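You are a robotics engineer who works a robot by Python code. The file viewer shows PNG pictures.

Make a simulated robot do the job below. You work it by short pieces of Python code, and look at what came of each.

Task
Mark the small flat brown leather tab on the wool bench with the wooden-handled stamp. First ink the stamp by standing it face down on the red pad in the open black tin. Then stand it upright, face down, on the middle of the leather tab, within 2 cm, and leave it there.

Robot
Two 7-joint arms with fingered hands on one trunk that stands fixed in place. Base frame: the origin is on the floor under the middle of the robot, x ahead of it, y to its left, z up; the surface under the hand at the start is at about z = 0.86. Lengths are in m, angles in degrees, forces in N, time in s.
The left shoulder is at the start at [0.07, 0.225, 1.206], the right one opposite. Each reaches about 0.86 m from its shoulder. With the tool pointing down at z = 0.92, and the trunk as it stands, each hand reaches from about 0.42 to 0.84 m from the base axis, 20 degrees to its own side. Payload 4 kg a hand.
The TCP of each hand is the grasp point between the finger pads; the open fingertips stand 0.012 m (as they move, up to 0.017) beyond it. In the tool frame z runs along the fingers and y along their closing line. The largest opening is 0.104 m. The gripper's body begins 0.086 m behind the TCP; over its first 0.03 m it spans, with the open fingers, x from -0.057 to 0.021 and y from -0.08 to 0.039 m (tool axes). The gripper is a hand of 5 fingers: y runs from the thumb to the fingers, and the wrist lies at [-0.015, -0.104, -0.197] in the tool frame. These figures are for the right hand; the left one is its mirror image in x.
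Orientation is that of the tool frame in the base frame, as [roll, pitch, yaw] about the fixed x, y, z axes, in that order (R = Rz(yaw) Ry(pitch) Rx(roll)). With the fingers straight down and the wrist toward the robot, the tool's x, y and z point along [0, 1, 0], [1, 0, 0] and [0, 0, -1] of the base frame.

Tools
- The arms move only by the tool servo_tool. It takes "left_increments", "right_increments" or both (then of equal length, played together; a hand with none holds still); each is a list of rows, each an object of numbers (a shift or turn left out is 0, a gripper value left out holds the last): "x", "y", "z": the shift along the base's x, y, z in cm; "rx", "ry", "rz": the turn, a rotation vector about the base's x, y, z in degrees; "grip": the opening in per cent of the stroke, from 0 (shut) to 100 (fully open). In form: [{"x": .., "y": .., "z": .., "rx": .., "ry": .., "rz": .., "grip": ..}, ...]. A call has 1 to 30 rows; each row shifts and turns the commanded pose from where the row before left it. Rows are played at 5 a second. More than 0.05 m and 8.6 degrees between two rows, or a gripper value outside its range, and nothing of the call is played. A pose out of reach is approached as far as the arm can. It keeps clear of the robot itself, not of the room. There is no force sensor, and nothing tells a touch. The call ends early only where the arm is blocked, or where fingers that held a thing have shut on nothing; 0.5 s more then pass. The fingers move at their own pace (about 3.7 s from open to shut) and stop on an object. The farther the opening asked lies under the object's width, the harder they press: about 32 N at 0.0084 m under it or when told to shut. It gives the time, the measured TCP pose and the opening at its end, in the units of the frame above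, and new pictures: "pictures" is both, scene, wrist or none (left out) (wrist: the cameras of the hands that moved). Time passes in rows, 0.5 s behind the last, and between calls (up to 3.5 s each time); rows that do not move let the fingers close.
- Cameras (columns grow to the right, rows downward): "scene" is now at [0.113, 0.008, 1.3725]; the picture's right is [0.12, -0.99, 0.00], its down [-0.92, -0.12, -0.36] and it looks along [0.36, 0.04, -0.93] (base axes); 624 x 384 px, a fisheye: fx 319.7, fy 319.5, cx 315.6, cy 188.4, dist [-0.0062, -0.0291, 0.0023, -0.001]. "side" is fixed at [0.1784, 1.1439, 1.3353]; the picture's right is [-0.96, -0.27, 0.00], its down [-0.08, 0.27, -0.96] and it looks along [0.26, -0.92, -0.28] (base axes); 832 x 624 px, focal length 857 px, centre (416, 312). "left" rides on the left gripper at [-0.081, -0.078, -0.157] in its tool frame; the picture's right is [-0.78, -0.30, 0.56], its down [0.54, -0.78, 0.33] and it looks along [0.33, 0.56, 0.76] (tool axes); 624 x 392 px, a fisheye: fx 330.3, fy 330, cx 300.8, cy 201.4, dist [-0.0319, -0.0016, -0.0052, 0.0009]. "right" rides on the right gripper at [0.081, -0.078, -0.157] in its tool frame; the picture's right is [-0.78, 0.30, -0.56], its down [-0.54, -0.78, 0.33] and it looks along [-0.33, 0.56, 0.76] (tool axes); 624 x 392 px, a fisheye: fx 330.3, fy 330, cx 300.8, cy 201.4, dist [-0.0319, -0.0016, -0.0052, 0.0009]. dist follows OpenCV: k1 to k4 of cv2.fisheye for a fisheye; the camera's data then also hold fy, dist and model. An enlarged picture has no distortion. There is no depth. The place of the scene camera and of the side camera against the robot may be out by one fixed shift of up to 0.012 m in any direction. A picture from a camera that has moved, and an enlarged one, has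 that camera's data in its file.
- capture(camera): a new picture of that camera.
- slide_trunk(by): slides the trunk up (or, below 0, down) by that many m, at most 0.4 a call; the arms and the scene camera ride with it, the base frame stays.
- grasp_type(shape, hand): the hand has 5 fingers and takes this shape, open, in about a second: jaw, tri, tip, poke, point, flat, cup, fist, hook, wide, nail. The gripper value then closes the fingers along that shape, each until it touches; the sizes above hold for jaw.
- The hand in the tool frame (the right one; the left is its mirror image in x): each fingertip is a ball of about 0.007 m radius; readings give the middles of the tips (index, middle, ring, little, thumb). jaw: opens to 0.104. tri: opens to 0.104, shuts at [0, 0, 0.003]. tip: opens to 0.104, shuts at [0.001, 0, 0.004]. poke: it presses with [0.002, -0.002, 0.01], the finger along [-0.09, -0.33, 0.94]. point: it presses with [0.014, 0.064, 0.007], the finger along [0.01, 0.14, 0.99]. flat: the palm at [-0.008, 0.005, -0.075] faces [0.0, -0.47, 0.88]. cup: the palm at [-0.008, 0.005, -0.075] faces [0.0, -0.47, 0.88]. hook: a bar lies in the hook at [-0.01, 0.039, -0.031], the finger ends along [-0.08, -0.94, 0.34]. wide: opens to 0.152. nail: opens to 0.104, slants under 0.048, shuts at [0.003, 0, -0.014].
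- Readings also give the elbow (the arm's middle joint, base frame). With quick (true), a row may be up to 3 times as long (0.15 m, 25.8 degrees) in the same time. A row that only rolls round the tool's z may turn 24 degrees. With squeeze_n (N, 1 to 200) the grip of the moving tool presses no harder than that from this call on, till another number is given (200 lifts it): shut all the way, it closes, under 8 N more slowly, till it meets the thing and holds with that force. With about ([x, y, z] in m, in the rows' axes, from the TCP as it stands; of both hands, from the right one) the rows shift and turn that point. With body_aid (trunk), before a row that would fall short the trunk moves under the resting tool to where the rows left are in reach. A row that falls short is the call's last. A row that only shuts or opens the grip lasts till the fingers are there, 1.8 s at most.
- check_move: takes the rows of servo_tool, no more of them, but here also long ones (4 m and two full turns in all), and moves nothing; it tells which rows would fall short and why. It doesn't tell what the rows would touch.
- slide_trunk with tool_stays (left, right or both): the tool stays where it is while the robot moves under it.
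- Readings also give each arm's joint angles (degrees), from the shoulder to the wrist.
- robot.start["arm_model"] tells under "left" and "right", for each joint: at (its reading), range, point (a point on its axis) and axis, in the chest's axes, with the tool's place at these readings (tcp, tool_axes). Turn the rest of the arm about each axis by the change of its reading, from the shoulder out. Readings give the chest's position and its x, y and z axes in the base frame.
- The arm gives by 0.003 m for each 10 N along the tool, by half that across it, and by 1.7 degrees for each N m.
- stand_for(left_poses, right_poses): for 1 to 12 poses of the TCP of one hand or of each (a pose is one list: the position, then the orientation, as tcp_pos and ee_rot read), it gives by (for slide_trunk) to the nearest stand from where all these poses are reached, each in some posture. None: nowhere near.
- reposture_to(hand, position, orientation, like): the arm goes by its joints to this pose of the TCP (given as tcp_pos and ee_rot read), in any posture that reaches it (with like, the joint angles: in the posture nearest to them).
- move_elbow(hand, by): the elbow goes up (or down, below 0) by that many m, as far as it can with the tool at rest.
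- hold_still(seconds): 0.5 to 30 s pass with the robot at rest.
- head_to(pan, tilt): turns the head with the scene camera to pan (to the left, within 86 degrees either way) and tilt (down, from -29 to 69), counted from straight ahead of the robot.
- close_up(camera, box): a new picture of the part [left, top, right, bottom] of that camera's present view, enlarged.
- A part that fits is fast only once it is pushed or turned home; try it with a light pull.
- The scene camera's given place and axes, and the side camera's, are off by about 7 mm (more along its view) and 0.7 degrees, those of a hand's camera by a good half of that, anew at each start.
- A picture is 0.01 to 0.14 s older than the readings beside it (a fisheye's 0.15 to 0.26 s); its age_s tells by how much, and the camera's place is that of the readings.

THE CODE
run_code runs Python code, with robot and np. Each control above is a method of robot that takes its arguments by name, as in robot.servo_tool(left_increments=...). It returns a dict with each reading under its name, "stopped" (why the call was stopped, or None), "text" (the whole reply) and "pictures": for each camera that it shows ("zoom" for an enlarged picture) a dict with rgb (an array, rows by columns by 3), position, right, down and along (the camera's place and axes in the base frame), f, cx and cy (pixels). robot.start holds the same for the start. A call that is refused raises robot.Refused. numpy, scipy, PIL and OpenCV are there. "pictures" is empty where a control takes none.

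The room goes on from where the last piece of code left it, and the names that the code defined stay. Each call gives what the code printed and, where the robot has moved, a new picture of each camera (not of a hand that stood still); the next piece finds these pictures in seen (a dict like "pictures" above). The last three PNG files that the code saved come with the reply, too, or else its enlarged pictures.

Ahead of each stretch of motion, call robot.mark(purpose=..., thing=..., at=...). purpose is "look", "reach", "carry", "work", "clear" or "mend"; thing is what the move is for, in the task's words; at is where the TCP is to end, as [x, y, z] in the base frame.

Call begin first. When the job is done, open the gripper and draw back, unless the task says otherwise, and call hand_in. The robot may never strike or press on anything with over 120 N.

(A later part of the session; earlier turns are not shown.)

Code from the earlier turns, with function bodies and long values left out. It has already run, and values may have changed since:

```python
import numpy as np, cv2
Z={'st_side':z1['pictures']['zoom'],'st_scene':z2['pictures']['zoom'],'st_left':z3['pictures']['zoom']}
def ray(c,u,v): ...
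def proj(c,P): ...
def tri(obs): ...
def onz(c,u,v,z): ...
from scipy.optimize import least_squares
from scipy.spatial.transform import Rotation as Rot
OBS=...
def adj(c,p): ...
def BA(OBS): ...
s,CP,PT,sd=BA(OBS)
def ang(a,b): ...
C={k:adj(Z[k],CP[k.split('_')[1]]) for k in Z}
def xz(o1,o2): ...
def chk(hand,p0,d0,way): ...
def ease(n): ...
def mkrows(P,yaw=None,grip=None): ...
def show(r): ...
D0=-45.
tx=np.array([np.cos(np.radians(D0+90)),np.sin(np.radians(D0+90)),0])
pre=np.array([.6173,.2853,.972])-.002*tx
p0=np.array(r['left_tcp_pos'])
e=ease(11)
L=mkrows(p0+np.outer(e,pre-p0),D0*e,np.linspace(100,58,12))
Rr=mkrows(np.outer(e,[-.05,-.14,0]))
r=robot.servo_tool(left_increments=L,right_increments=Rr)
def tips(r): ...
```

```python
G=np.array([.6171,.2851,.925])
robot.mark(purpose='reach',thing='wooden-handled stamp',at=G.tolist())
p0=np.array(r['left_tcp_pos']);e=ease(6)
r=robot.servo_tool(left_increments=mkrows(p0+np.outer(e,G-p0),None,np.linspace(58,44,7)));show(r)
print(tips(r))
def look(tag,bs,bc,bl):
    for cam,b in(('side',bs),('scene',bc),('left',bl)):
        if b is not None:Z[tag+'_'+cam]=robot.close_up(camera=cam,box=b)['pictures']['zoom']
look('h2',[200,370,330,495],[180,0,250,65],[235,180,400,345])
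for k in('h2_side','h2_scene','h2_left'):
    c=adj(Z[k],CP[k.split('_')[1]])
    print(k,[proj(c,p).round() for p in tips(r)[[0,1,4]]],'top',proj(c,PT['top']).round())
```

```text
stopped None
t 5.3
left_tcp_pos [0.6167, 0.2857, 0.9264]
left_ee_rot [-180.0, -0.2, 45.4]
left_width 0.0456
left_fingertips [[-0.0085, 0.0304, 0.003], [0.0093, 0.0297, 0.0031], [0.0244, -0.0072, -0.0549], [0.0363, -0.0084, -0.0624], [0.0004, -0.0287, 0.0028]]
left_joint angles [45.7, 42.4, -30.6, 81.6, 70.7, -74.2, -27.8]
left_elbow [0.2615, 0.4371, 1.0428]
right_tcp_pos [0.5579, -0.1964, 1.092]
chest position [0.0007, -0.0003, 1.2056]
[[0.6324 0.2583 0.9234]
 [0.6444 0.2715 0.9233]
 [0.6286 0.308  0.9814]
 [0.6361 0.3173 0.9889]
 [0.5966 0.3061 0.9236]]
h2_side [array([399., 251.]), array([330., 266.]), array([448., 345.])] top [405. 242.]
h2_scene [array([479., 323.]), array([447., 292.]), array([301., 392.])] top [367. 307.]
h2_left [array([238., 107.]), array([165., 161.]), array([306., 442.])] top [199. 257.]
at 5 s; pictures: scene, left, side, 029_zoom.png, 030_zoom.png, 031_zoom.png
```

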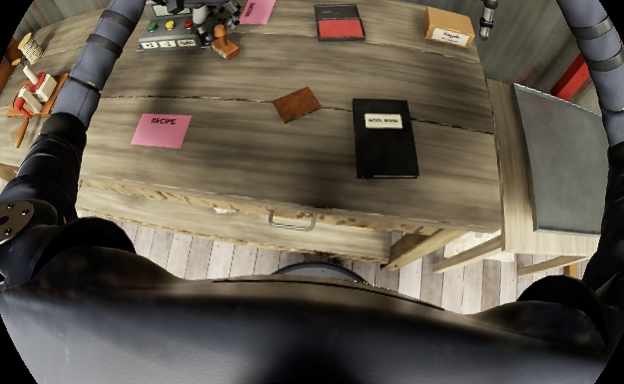

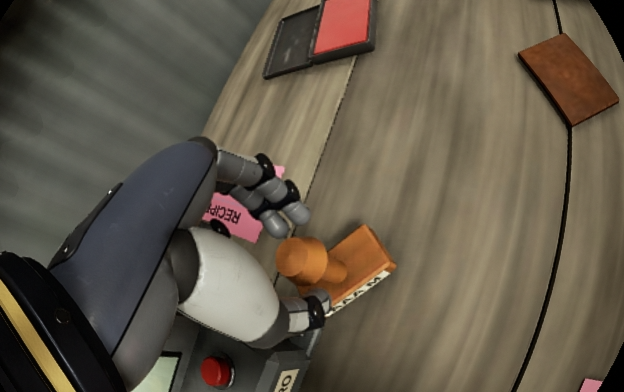

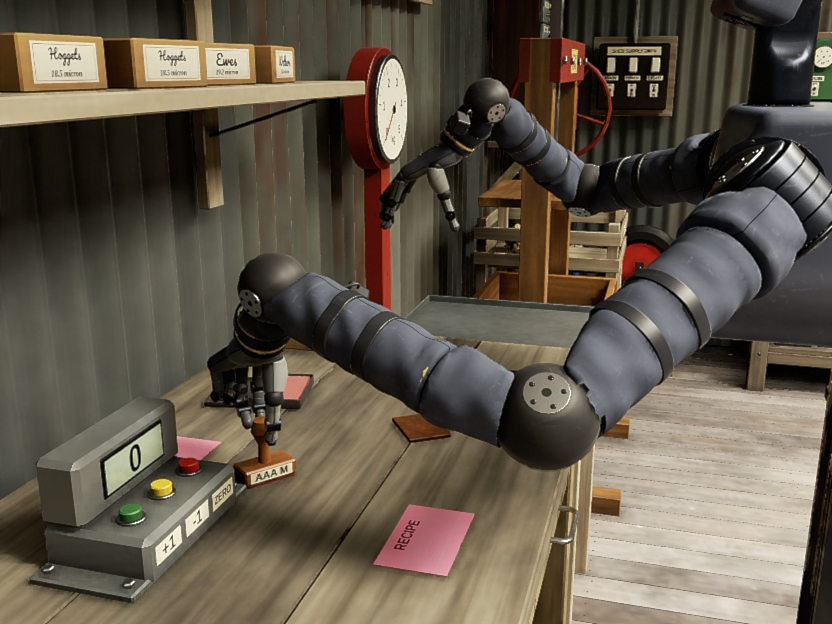

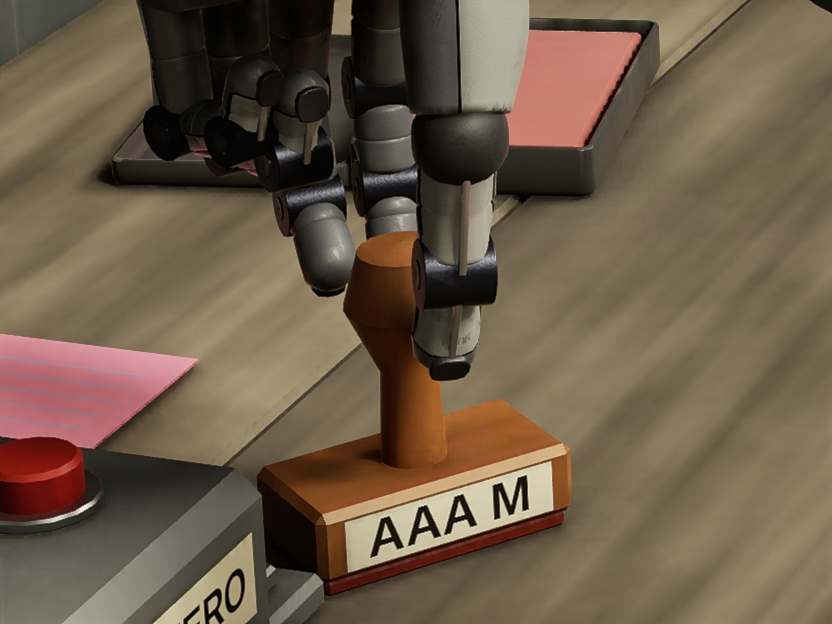

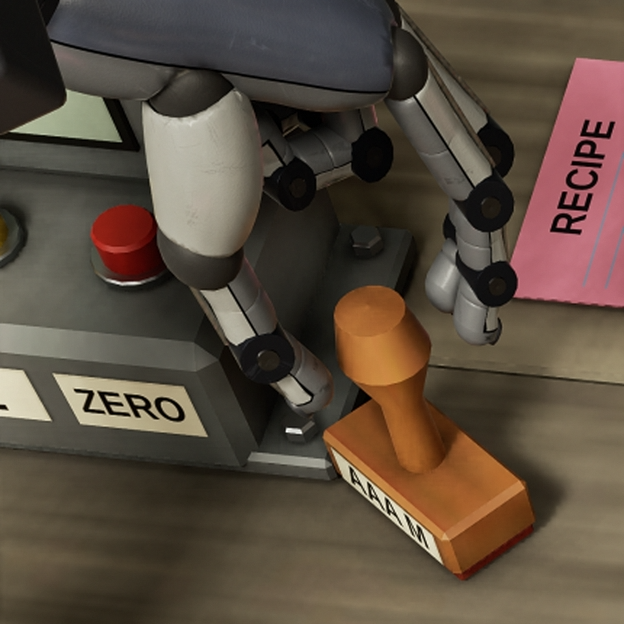

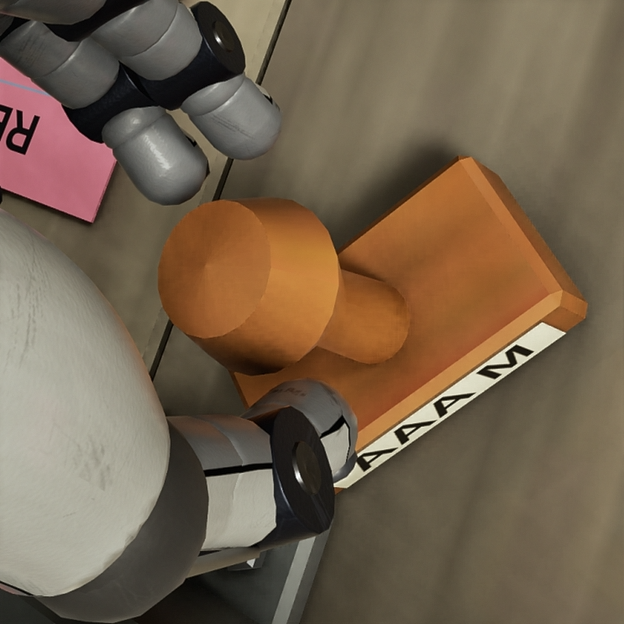

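```python
r=robot.servo_tool(left_increments=[dict(z=-.15,grip=38),dict(grip=0)],squeeze_n=12);show(r)
RG=r
print(tips(r))
look('h3',[200,370,330,495],[180,0,250,65],[235,180,400,345])
```

```text
stopped None
t 7.2
left_tcp_pos [0.6178, 0.2858, 0.9246]
left_ee_rot [-180.0, -0.2, 45.4]
left_width 0.0229
left_fingertips [[-0.0089, 0.0183, 0.0044], [0.0093, 0.0182, 0.0037], [0.0254, -0.0066, -0.0602], [0.0361, -0.0079, -0.0655], [-0.0011, -0.0189, 0.003]]
left_joint angles [45.4, 42.4, -30.6, 81.6, 70.6, -74.0, -27.9]
left_elbow [0.2615, 0.4371, 1.0428]
right_tcp_pos [0.558, -0.1964, 1.092]
chest position [0.0007, -0.0003, 1.2056]
[[0.6246 0.2666 0.9202]
 [0.6373 0.2797 0.9209]
 [0.6308 0.3084 0.9849]
 [0.6374 0.3169 0.9902]
 [0.6036 0.2983 0.9216]]
at 7 s; pictures: scene, left, side, 034_zoom.png, 035_zoom.png, 036_zoom.png
```

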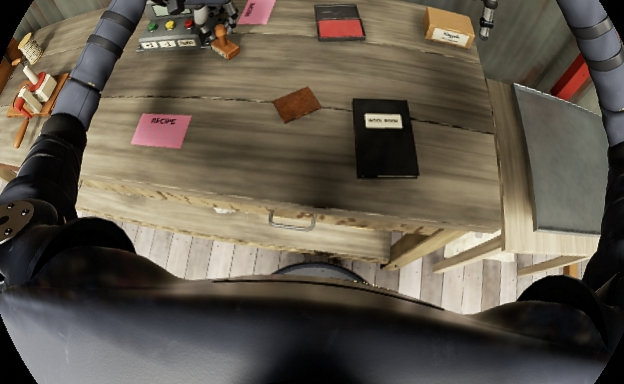

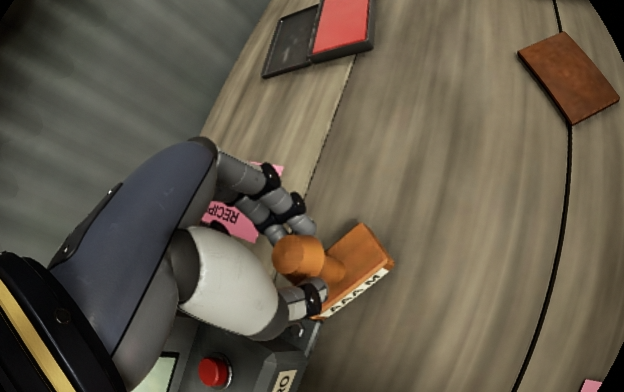

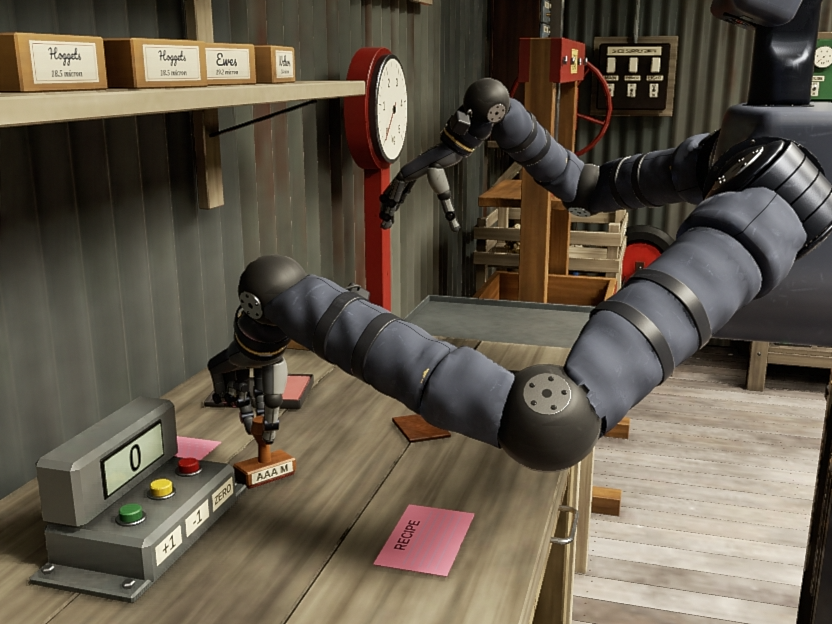

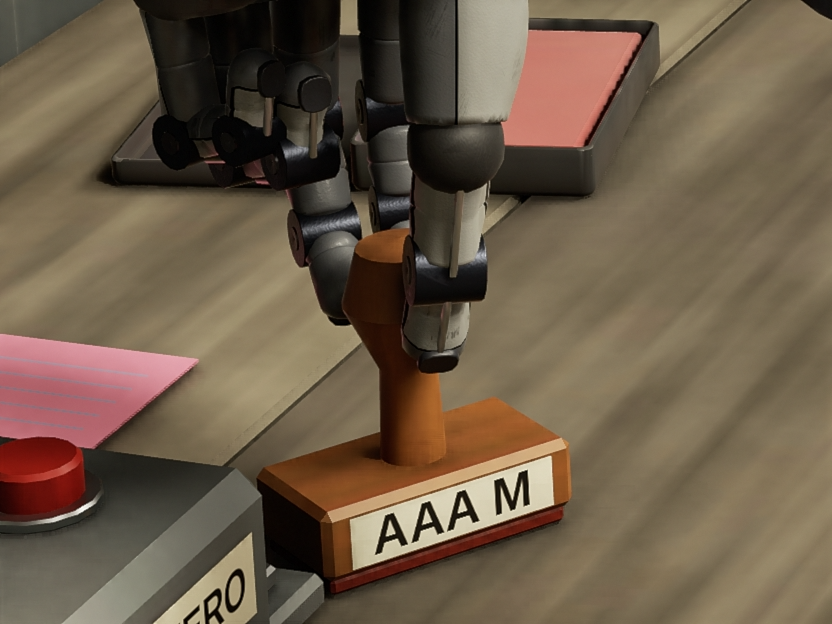

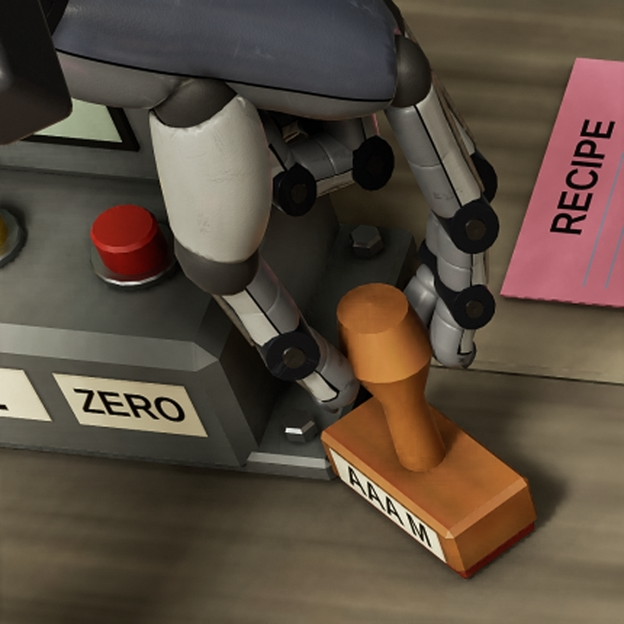

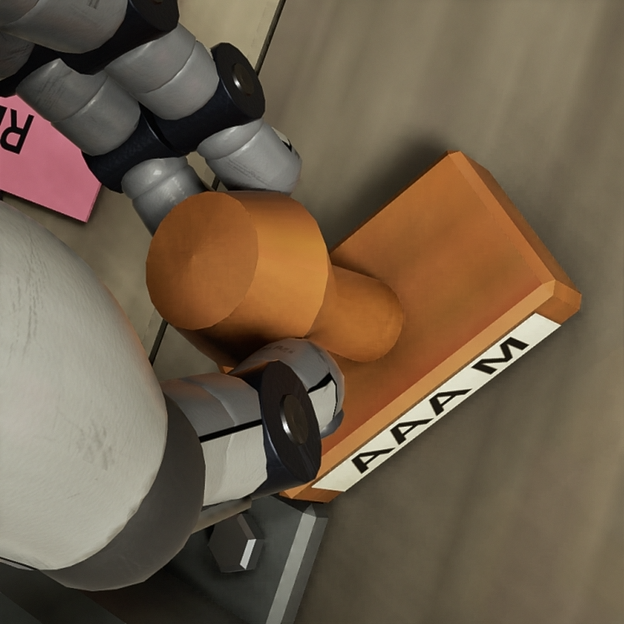

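```python
# stamp frame: origin at the middle of the face, x along the block (R -> L), y toward the label
M={'bFR':(-.0316,.0146,.021),'bFL':(.0316,.0146,.021),'bBR':(-.0316,-.0146,.021),'bBL':(.0316,-.0146,.021),'top':(0,0,.0767)}
def fit(obs,x0):
    def res(x):
        R=Rot.from_euler('xyz',x[3:],degrees=True).as_matrix()
        return np.concatenate([proj(adj(Z[k],CP[k.split('_')[1]]),x[:3]+R@M[n])-[u,v] for k,n,u,v in obs])
    s=least_squares(res,x0,x_scale=[.001]*3+[1]*3);return s.x,np.abs(s.fun).max()
x0,_=fit([(k,n,u,v) for n in M for k,u,v in OBS[n] if 'left' not in k],[.617,.285,.862,0,0,53]);print(x0,_)
x3,_=fit([('h3_side','bFR',557,437),('h3_side','bBR',493,399),('h3_side','bFL',326,510),('h3_side','bBL',267,466),('h3_scene','bFR',449,523),('h3_scene','bBR',520,477),('h3_scene','bFL',329,427),('h3_scene','top',369,303)],x0);print(x3,_)
PAD=np.mean([PT['rim'+k] for k in('FL','FR','NR','NL')],0);print(PAD)
def bez(cp,s):
    cp=np.array(cp);s=s[:,None];return (1-s)**3*cp[0]+3*(1-s)**2*s*cp[1]+3*(1-s)*s**2*cp[2]+s**3*cp[3]
p0=np.array(r['left_tcp_pos']);p1=np.array([PAD[0],PAD[1],.953])
dy=101.9-x3[5];assert 40<dy<55
e=ease(16);P=bez([p0,p0+[0,-.004,.07],p1+[0,0,.035],p1],e);yw=dy*(3*e**2-2*e**3)
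robot.mark(purpose='carry',thing='wooden-handled stamp to the red pad',at=[float(PAD[0]),float(PAD[1]),.936])
r=robot.servo_tool(left_increments=mkrows(P,yw));show(r)
def box(cam,P,h,w=None):
    pic=robot.capture(camera=cam)['pictures'][cam];u,v=proj(adj(pic,CP[cam]),P);w=w or h
    H,W=pic['rgb'].shape[:2]
    return [int(max(0,u-w)),int(max(0,v-h)),int(min(W,u+w)),int(min(H,v+h))]
Q=np.array([PAD[0],PAD[1],.91])
look('h4',box('side',Q,55,73),box('scene',Q,36),[235,170,420,355])
```

```text
[ 0.6177  0.2849  0.8619 -0.7944  0.0027 52.8271] 2.398217412961344
[ 0.6179  0.2853  0.8627  0.4168 -0.1491 54.9567] 3.8990833135005687
[0.7084 0.0303 0.8765]
stopped None
t 10.8
left_tcp_pos [0.7069, 0.0307, 0.9528]
left_ee_rot [179.6, -0.2, 92.0]
left_width 0.021
left_fingertips [[-0.0079, 0.0175, 0.0043], [0.0087, 0.0174, 0.0043], [0.0252, -0.0051, -0.0659], [0.0372, -0.0058, -0.0705], [0.0005, -0.0191, 0.0032]]
left_joint angles [62.4, 3.5, -47.6, 63.9, 19.9, -80.7, 41.8]
left_elbow [0.3707, 0.2291, 1.0652]
right_tcp_pos [0.5581, -0.1966, 1.0919]
chest position [0.0008, -0.0004, 1.2056]
at 11 s; pictures: scene, left, side, 041_zoom.png, 042_zoom.png, 043_zoom.png
```

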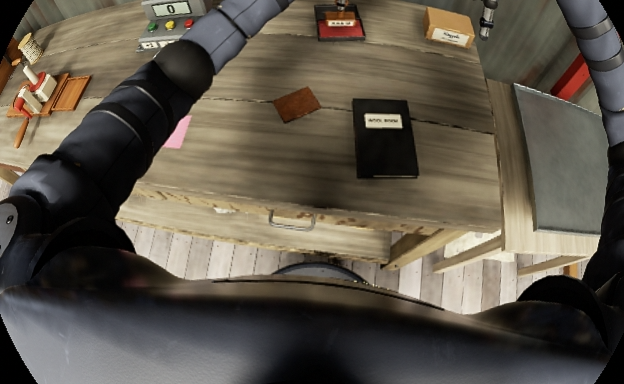

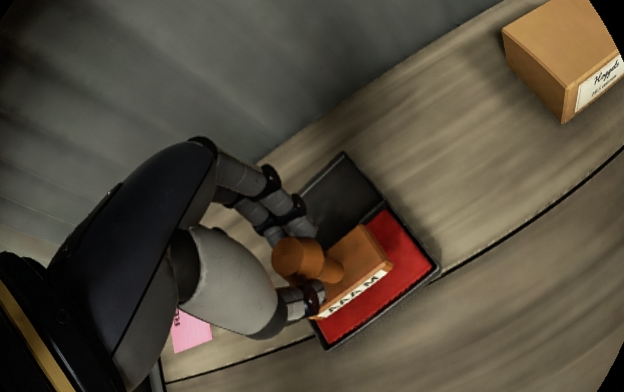

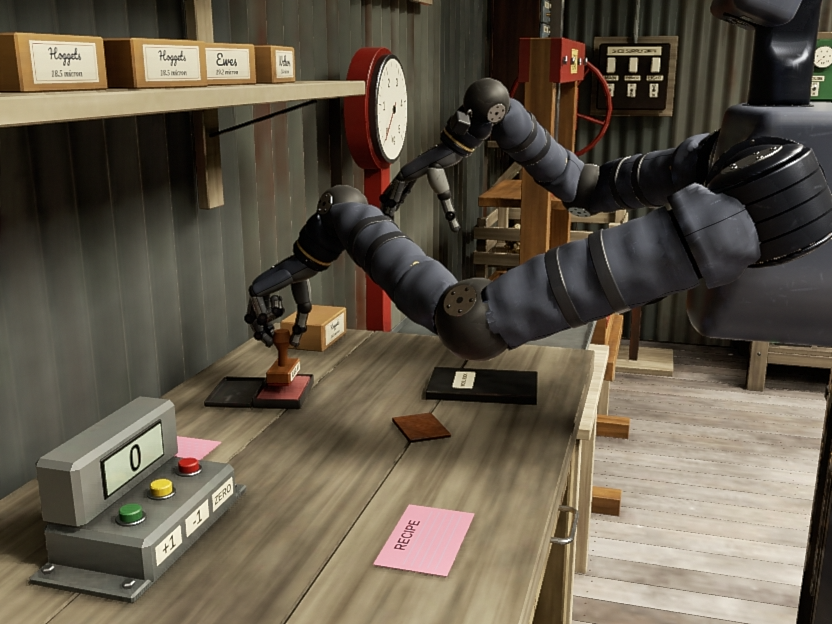

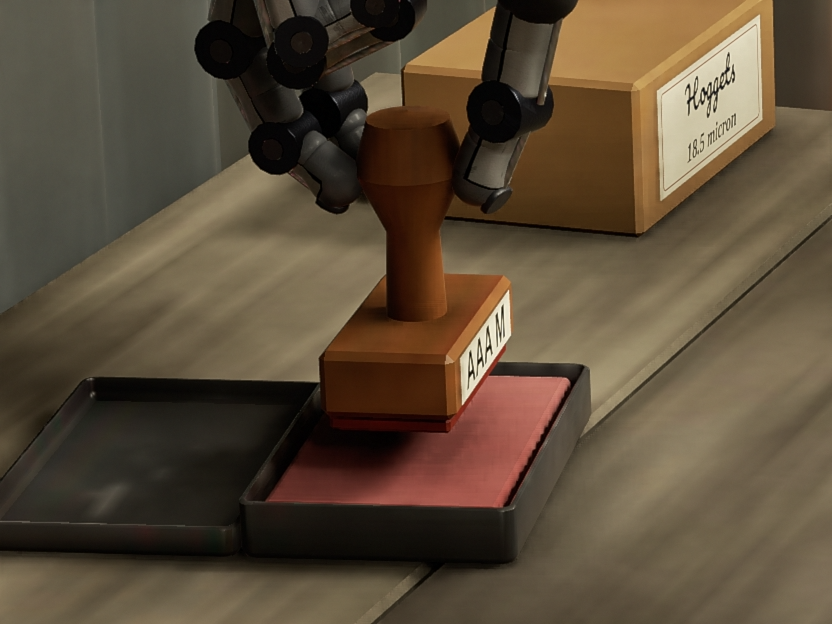

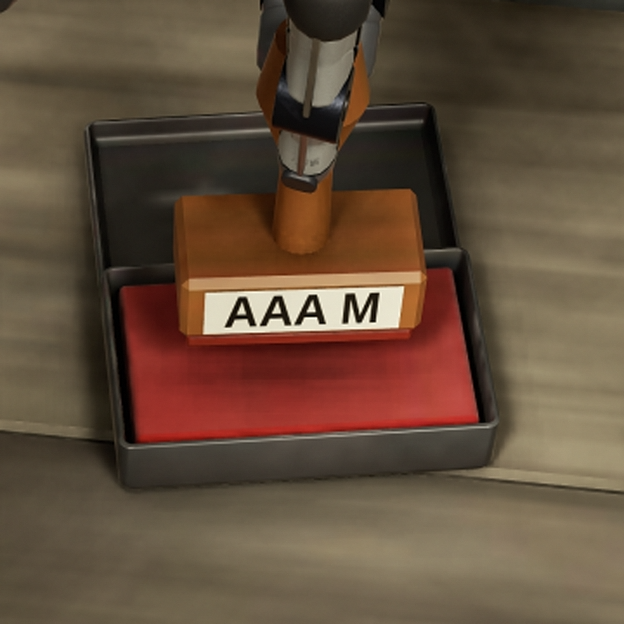

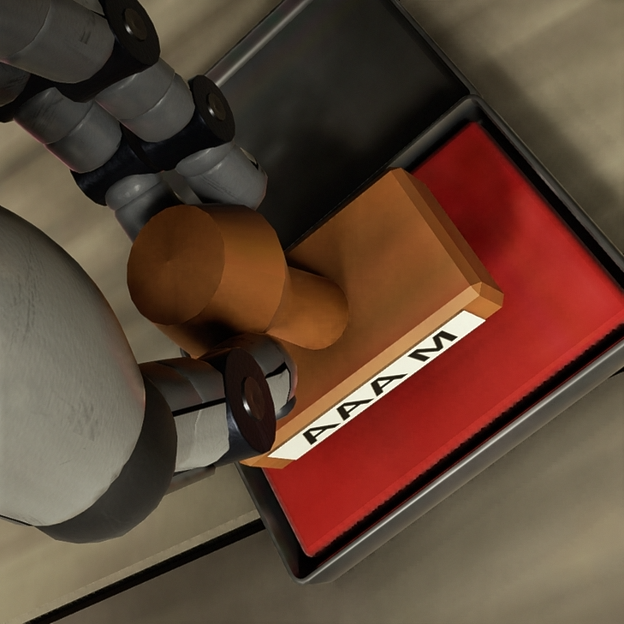

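```python
x4,err=fit([('h4_side','bFR',503,276),('h4_side','bBR',386,275),('h4_side','bFL',446,354),('h4_side','bBL',327,351),('h4_side','top',408,114),('h4_scene','bFR',420,271),('h4_scene','bBR',410,190),('h4_scene','bFL',188,278),('h4_scene','bBL',183,197)],[.708,.03,.89,0,0,102]);print(x4,err)
c=adj(Z['h4_left'],CP['left'])
print([ (n,proj(c,PT[n]).round()) for n in('padFR','padNL','rimFR','rimNL')])
print(tri([(c,474,124),(C['tin_side'],493,221),(C['tin_scene'],459,255)]))
```

```text
[  0.7082   0.0325   0.8903  -0.7848  -0.4381 100.6761] 7.408115251266167
[('padFR', array([469., 120.])), ('padNL', array([298., 555.])), ('rimFR', array([467.,  96.])), ('rimNL', array([293., 582.]))]
(array([ 0.7474, -0.0117,  0.8742]), [0.001, 0.0006, 0.0005])
at 11 s; pictures: none, as the robot has not moved
```

```python
robot.mark(purpose='work',thing='ink the stamp on the red pad',at=[.7075,.0292,.9355])
e=np.array([0,.15,.45,.72,.9,1.])
r=robot.servo_tool(left_increments=mkrows(np.outer(e,[0.0002,-.0015,-.0175]),e*.8));show(r)
look('h5',box('side',Q,55,73),box('scene',Q,36),[235,170,420,355])
```

```text
stopped None
t 12.1
left_tcp_pos [0.7075, 0.0288, 0.9374]
left_ee_rot [-179.9, -0.2, 92.8]
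left_width 0.0234
left_fingertips [[-0.008, 0.0175, 0.0033], [0.0087, 0.0174, 0.0043], [0.0252, -0.0051, -0.0659], [0.0372, -0.0058, -0.0705], [0.0006, -0.0193, 0.0017]]
left_joint angles [61.4, 2.9, -48.0, 62.5, 18.7, -79.2, 42.8]
left_elbow [0.3657, 0.2269, 1.0596]
right_tcp_pos [0.5577, -0.1966, 1.092]
chest position [0.0002, -0.0003, 1.2057]
at 12 s; pictures: scene, left, side, 048_zoom.png, 049_zoom.png, 050_zoom.png
```

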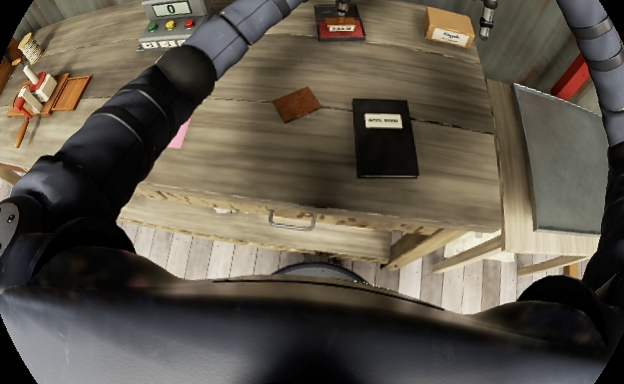

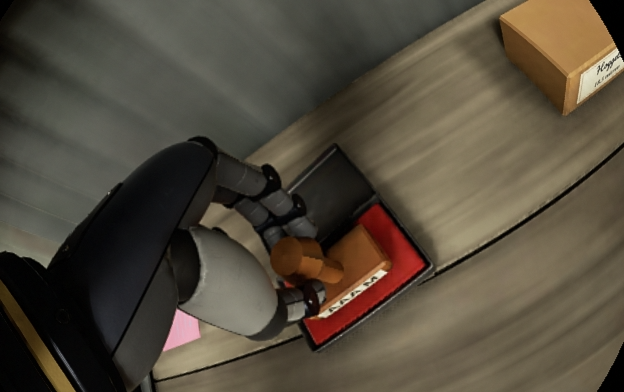

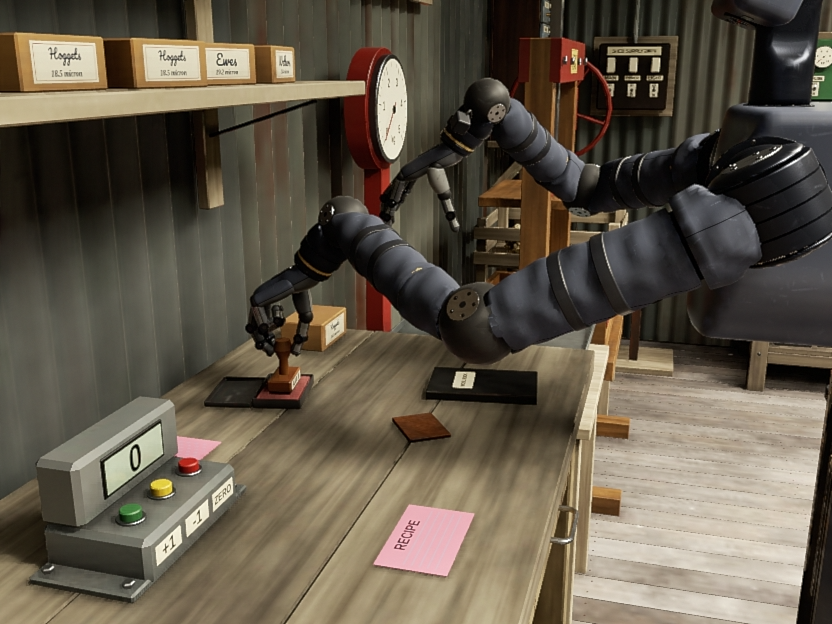

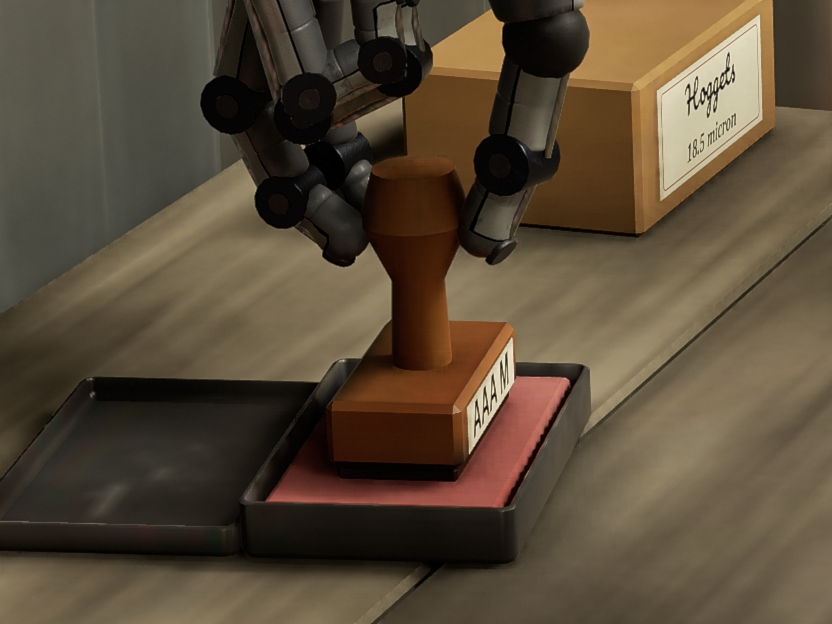

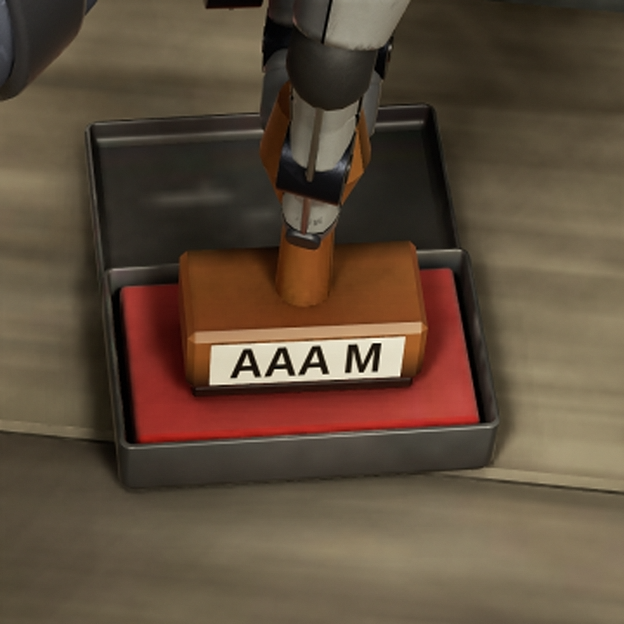

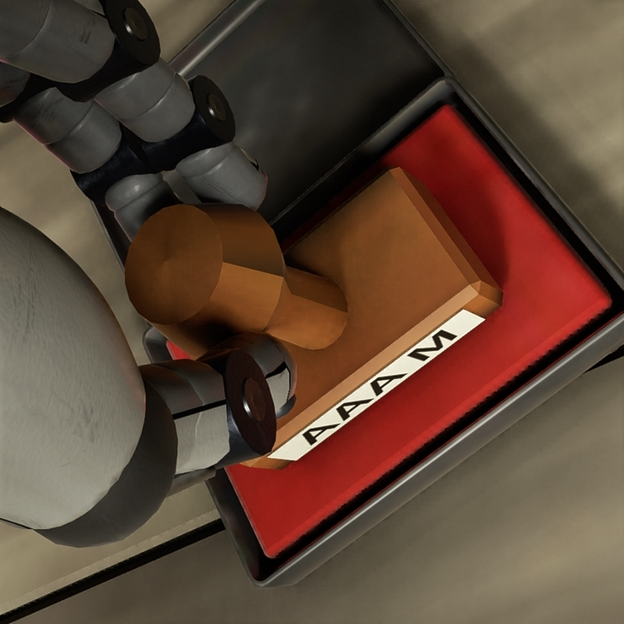

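```python
robot.mark(purpose='work',thing='stand the stamp face down on the red pad',at=[.7075,.029,.937])
r=robot.servo_tool(left_increments=[dict(z=.15,grip=38),{'z':0},{'z':0},{'z':0},{'z':0},{'z':0}]);show(r)
look('h6',box('side',Q,55,73),box('scene',Q,36),[235,170,420,355])
```

```text
stopped None
t 13.8
left_tcp_pos [0.7066, 0.029, 0.9368]
left_ee_rot [-179.8, 0.0, 93.1]
left_width 0.0398
left_fingertips [[-0.0092, 0.0263, 0.0047], [0.0076, 0.0263, 0.0039], [0.0246, -0.0072, -0.0571], [0.0371, -0.0083, -0.0629], [0.0005, -0.0279, 0.003]]
left_joint angles [61.4, 2.9, -47.9, 62.3, 18.8, -79.4, 42.9]
left_elbow [0.3657, 0.2269, 1.0596]
right_tcp_pos [0.5582, -0.1967, 1.0918]
chest position [0.0008, -0.0004, 1.2056]
at 14 s; pictures: scene, left, side, 055_zoom.png, 056_zoom.png, 057_zoom.png
```

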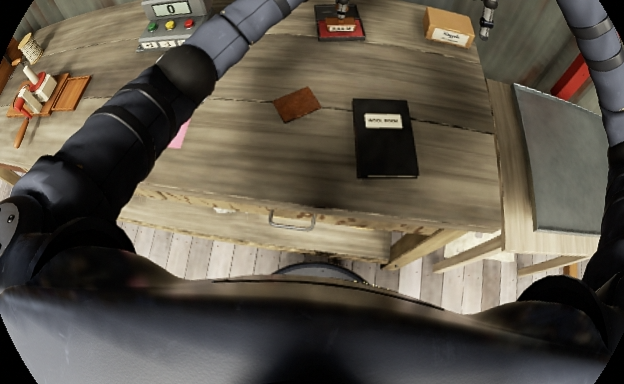

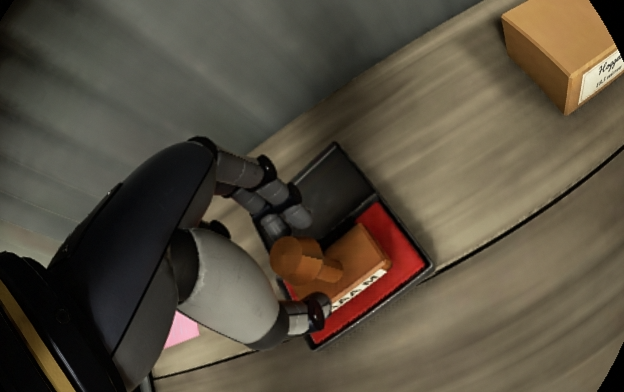

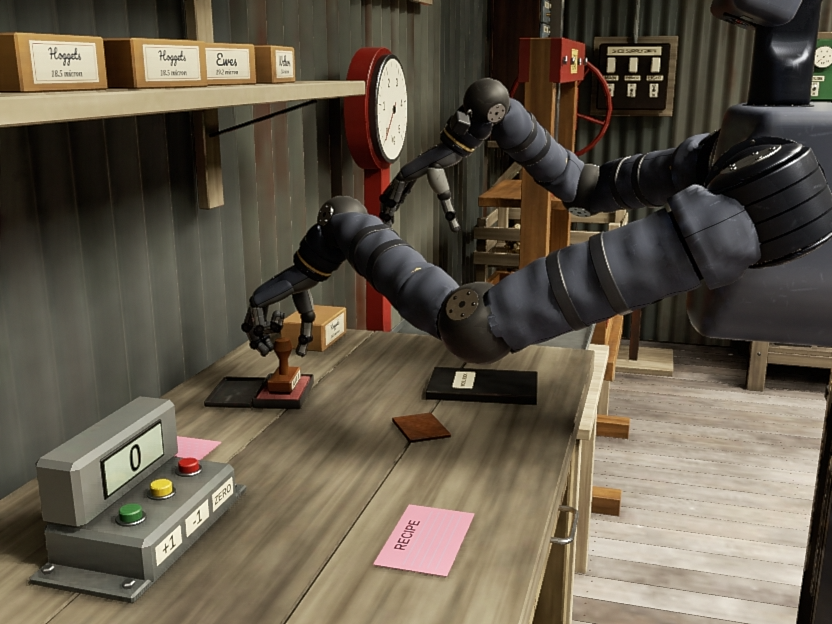

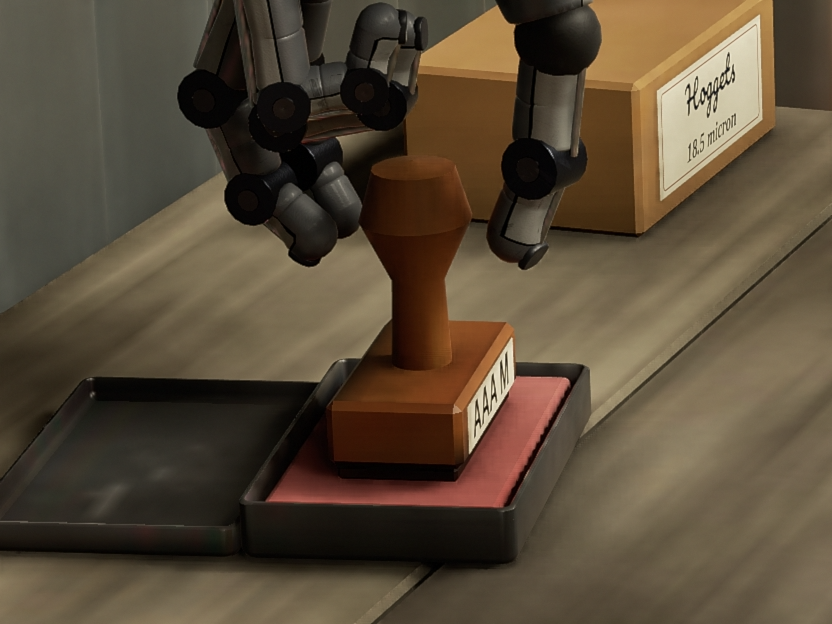

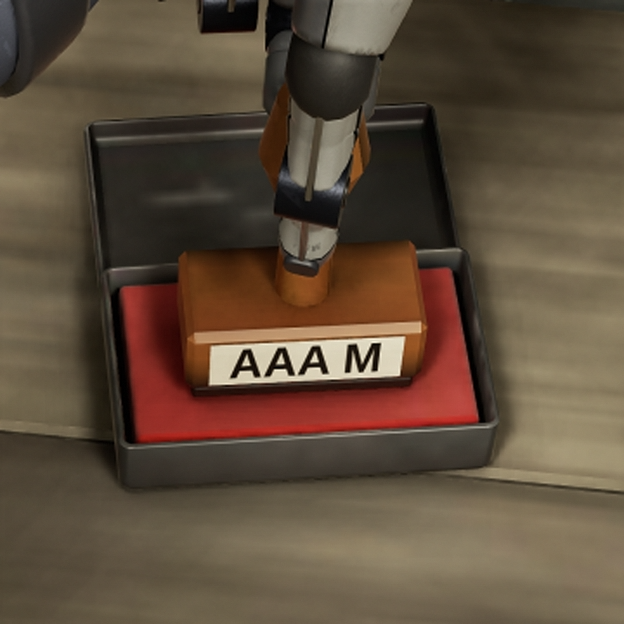

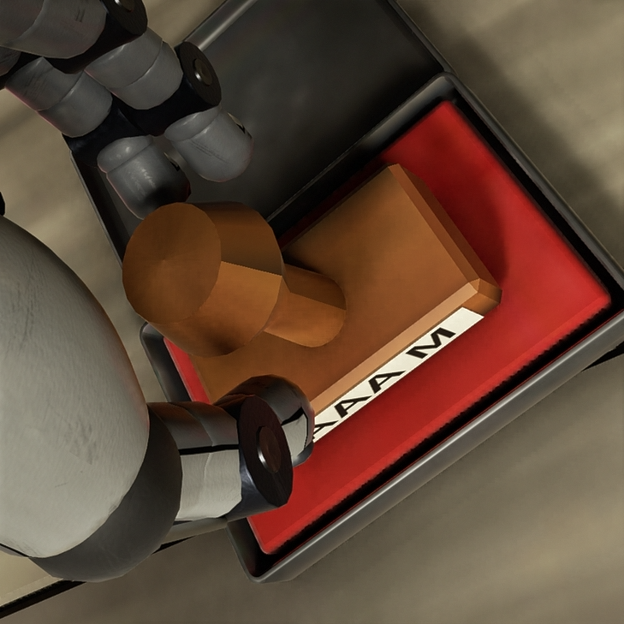

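```python
TAB=np.mean([PT['tab'+k] for k in 'ABCD'],0)
robot.mark(purpose='carry',thing='wooden-handled stamp to the leather tab',at=[float(TAB[0]),float(TAB[1]),.929])
r=robot.servo_tool(left_increments=[dict(grip=0)],squeeze_n=12);show(r)
assert .018<r['left_width']<.029
p0=np.array(r['left_tcp_pos']);p1=np.array([TAB[0]-.0005,TAB[1]-.001,.946])
e=ease(15);P=bez([p0,p0+[0,0,.06],p1+[0,0,.035],p1],e);yw=22.5*(3*e**2-2*e**3)
rows=mkrows(P,yw)
ck=robot.check_move(left_increments=rows)['text'];print(ck)
assert 'every row is in reach' in ck
r=robot.servo_tool(left_increments=rows);show(r)
Q=np.array([TAB[0],TAB[1],.90])
look('h7',box('side',Q,55,73),box('scene',Q,42),[235,170,440,375])
```

```text
stopped None
t 15.5
left_tcp_pos [0.7066, 0.029, 0.9366]
left_ee_rot [-179.8, -0.1, 93.1]
left_width 0.0226
left_fingertips [[-0.0077, 0.0159, 0.0032], [0.0088, 0.0156, 0.004], [0.0248, -0.0072, -0.0604], [0.0356, -0.0076, -0.0655], [0.0004, -0.0196, 0.0032]]
left_joint angles [61.4, 2.9, -47.9, 62.3, 18.8, -79.4, 42.9]
left_elbow [0.3657, 0.2269, 1.0596]
right_tcp_pos [0.5582, -0.1968, 1.0917]
chest position [0.0008, -0.0004, 1.2056]
every row is in reach
left fingertips at the last pose, as now bent (base frame): [[0.492, 0.094, 0.943], [0.484, 0.109, 0.942], [0.457, 0.114, 1.006], [0.452, 0.124, 1.012], [0.456, 0.086, 0.943]]
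stopped None
t 19.0
left_tcp_pos [0.4734, 0.0945, 0.9453]
left_ee_rot [-180.0, -0.2, 115.2]
left_width 0.0207
left_fingertips [[-0.0077, 0.0159, 0.0032], [0.0088, 0.0156, 0.004], [0.0246, -0.0047, -0.0663], [0.0367, -0.004, -0.0698], [0.0004, -0.0196, 0.0032]]
left_joint angles [65.3, 28.8, -76.4, 121.2, 35.0, -113.4, 101.5]
left_elbow [0.3408, 0.3687, 1.0833]
right_tcp_pos [0.5579, -0.1979, 1.0915]
chest position [0.0008, -0.0003, 1.2052]
at 19 s; pictures: scene, left, side, 064_zoom.png, 065_zoom.png, 066_zoom.png
```

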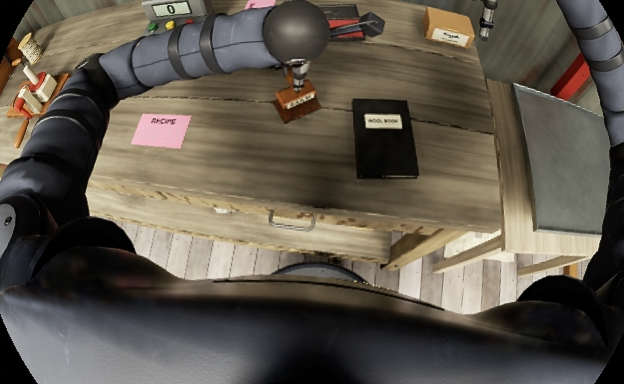

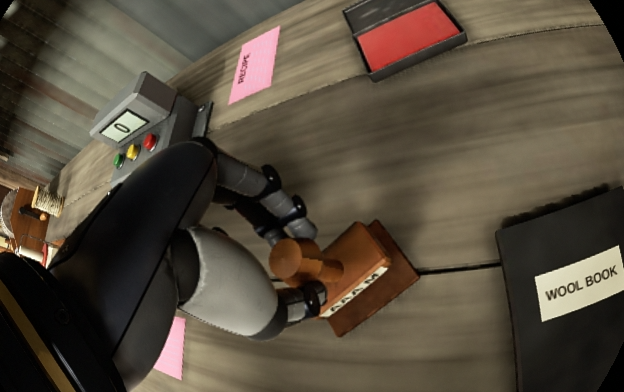

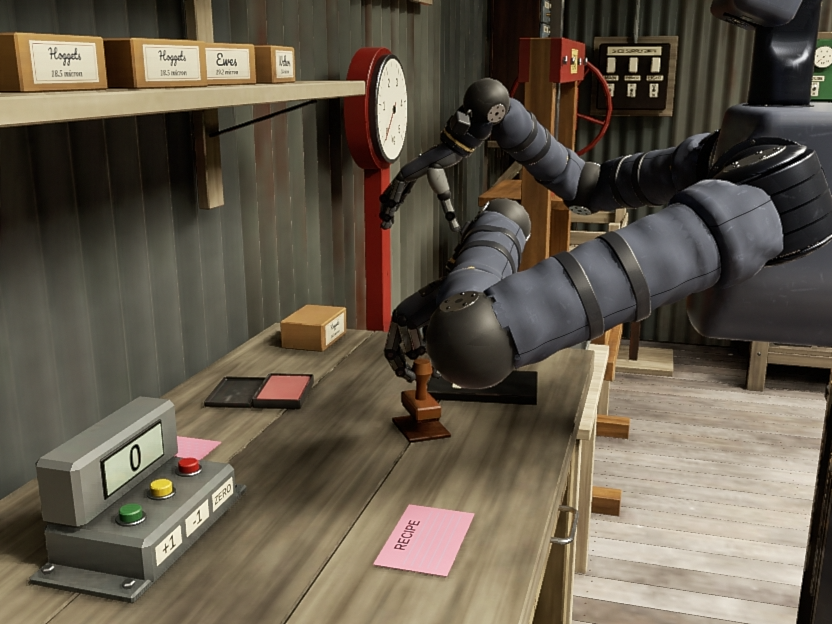

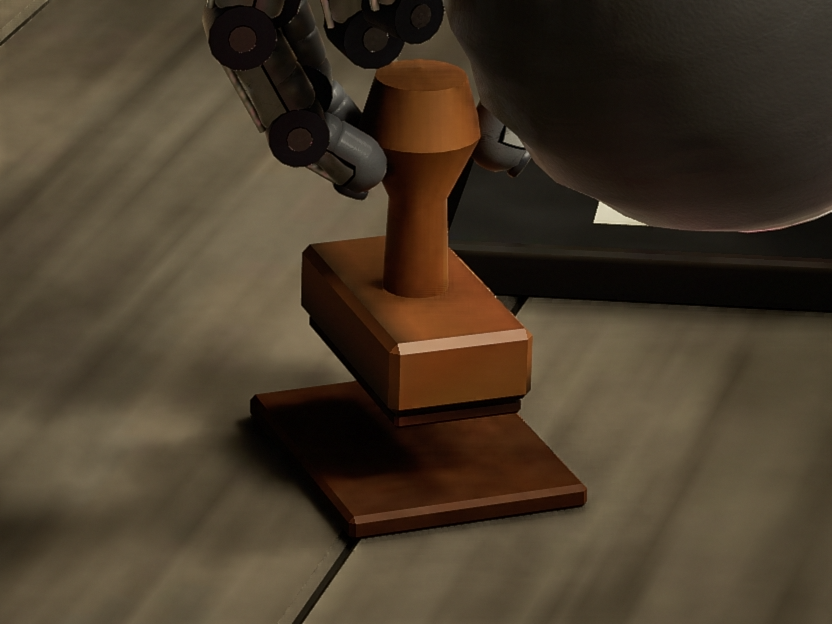

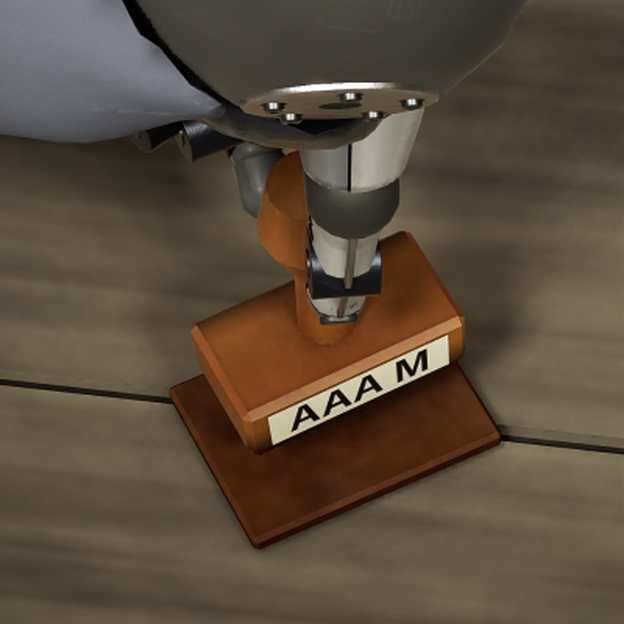

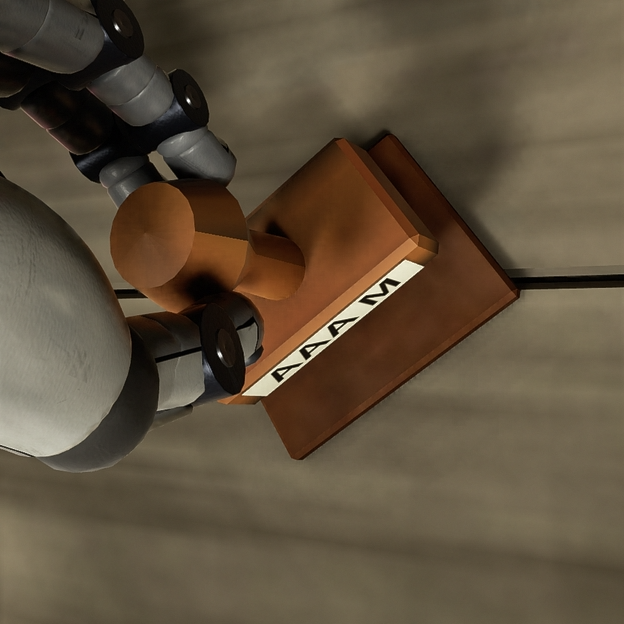

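```python
x7,err=fit([('h7_side','bBR',313,245),('h7_side','bFL',523,329),('h7_side','bBL',398,343),('h7_side','top',420,70),('h7_scene','bFR',457,315),('h7_scene','bBR',405,233),('h7_scene','bFL',249,411),('h7_scene','bBL',198,326)],[.474,.095,.883,0,0,125]);print(x7,err,TAB)
d=TAB-x7[:3];print(d)
assert err<9 and np.abs(d[:2]).max()<.006 and -.02<d[2]<-.012 and np.abs(x7[3:5]).max()<3
d[2]-=.0017
e=np.array([0,.15,.45,.72,.9,1.])
robot.mark(purpose='carry',thing='wooden-handled stamp onto the middle of the leather tab',at=(np.array(r['left_tcp_pos'])+d).tolist())
r=robot.servo_tool(left_increments=mkrows(np.outer(e,d)));show(r)
look('h8',box('side',Q,55,73),box('scene',Q,42),[235,170,440,375])
```

```text
[  0.4753   0.0947   0.8858  -1.2814   0.9663 125.8847] 4.495759828878988 [0.4742 0.0954 0.8678]
[-0.0012  0.0007 -0.018 ]
stopped None
t 20.1
left_tcp_pos [0.4731, 0.0937, 0.9274]
left_ee_rot [-180.0, -0.2, 115.2]
left_width 0.0206
left_fingertips [[-0.0077, 0.0159, 0.0032], [0.0088, 0.0156, 0.004], [0.0246, -0.0047, -0.0663], [0.0367, -0.004, -0.0698], [0.0004, -0.0196, 0.0032]]
left_joint angles [69.5, 30.1, -84.2, 120.7, 37.1, -108.3, 106.8]
left_elbow [0.3478, 0.3731, 1.1066]
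right_tcp_pos [0.5579, -0.1981, 1.0919]
chest position [0.0006, -0.0006, 1.2055]
at 20 s; pictures: scene, left, side, 071_zoom.png, 072_zoom.png, 073_zoom.png
```

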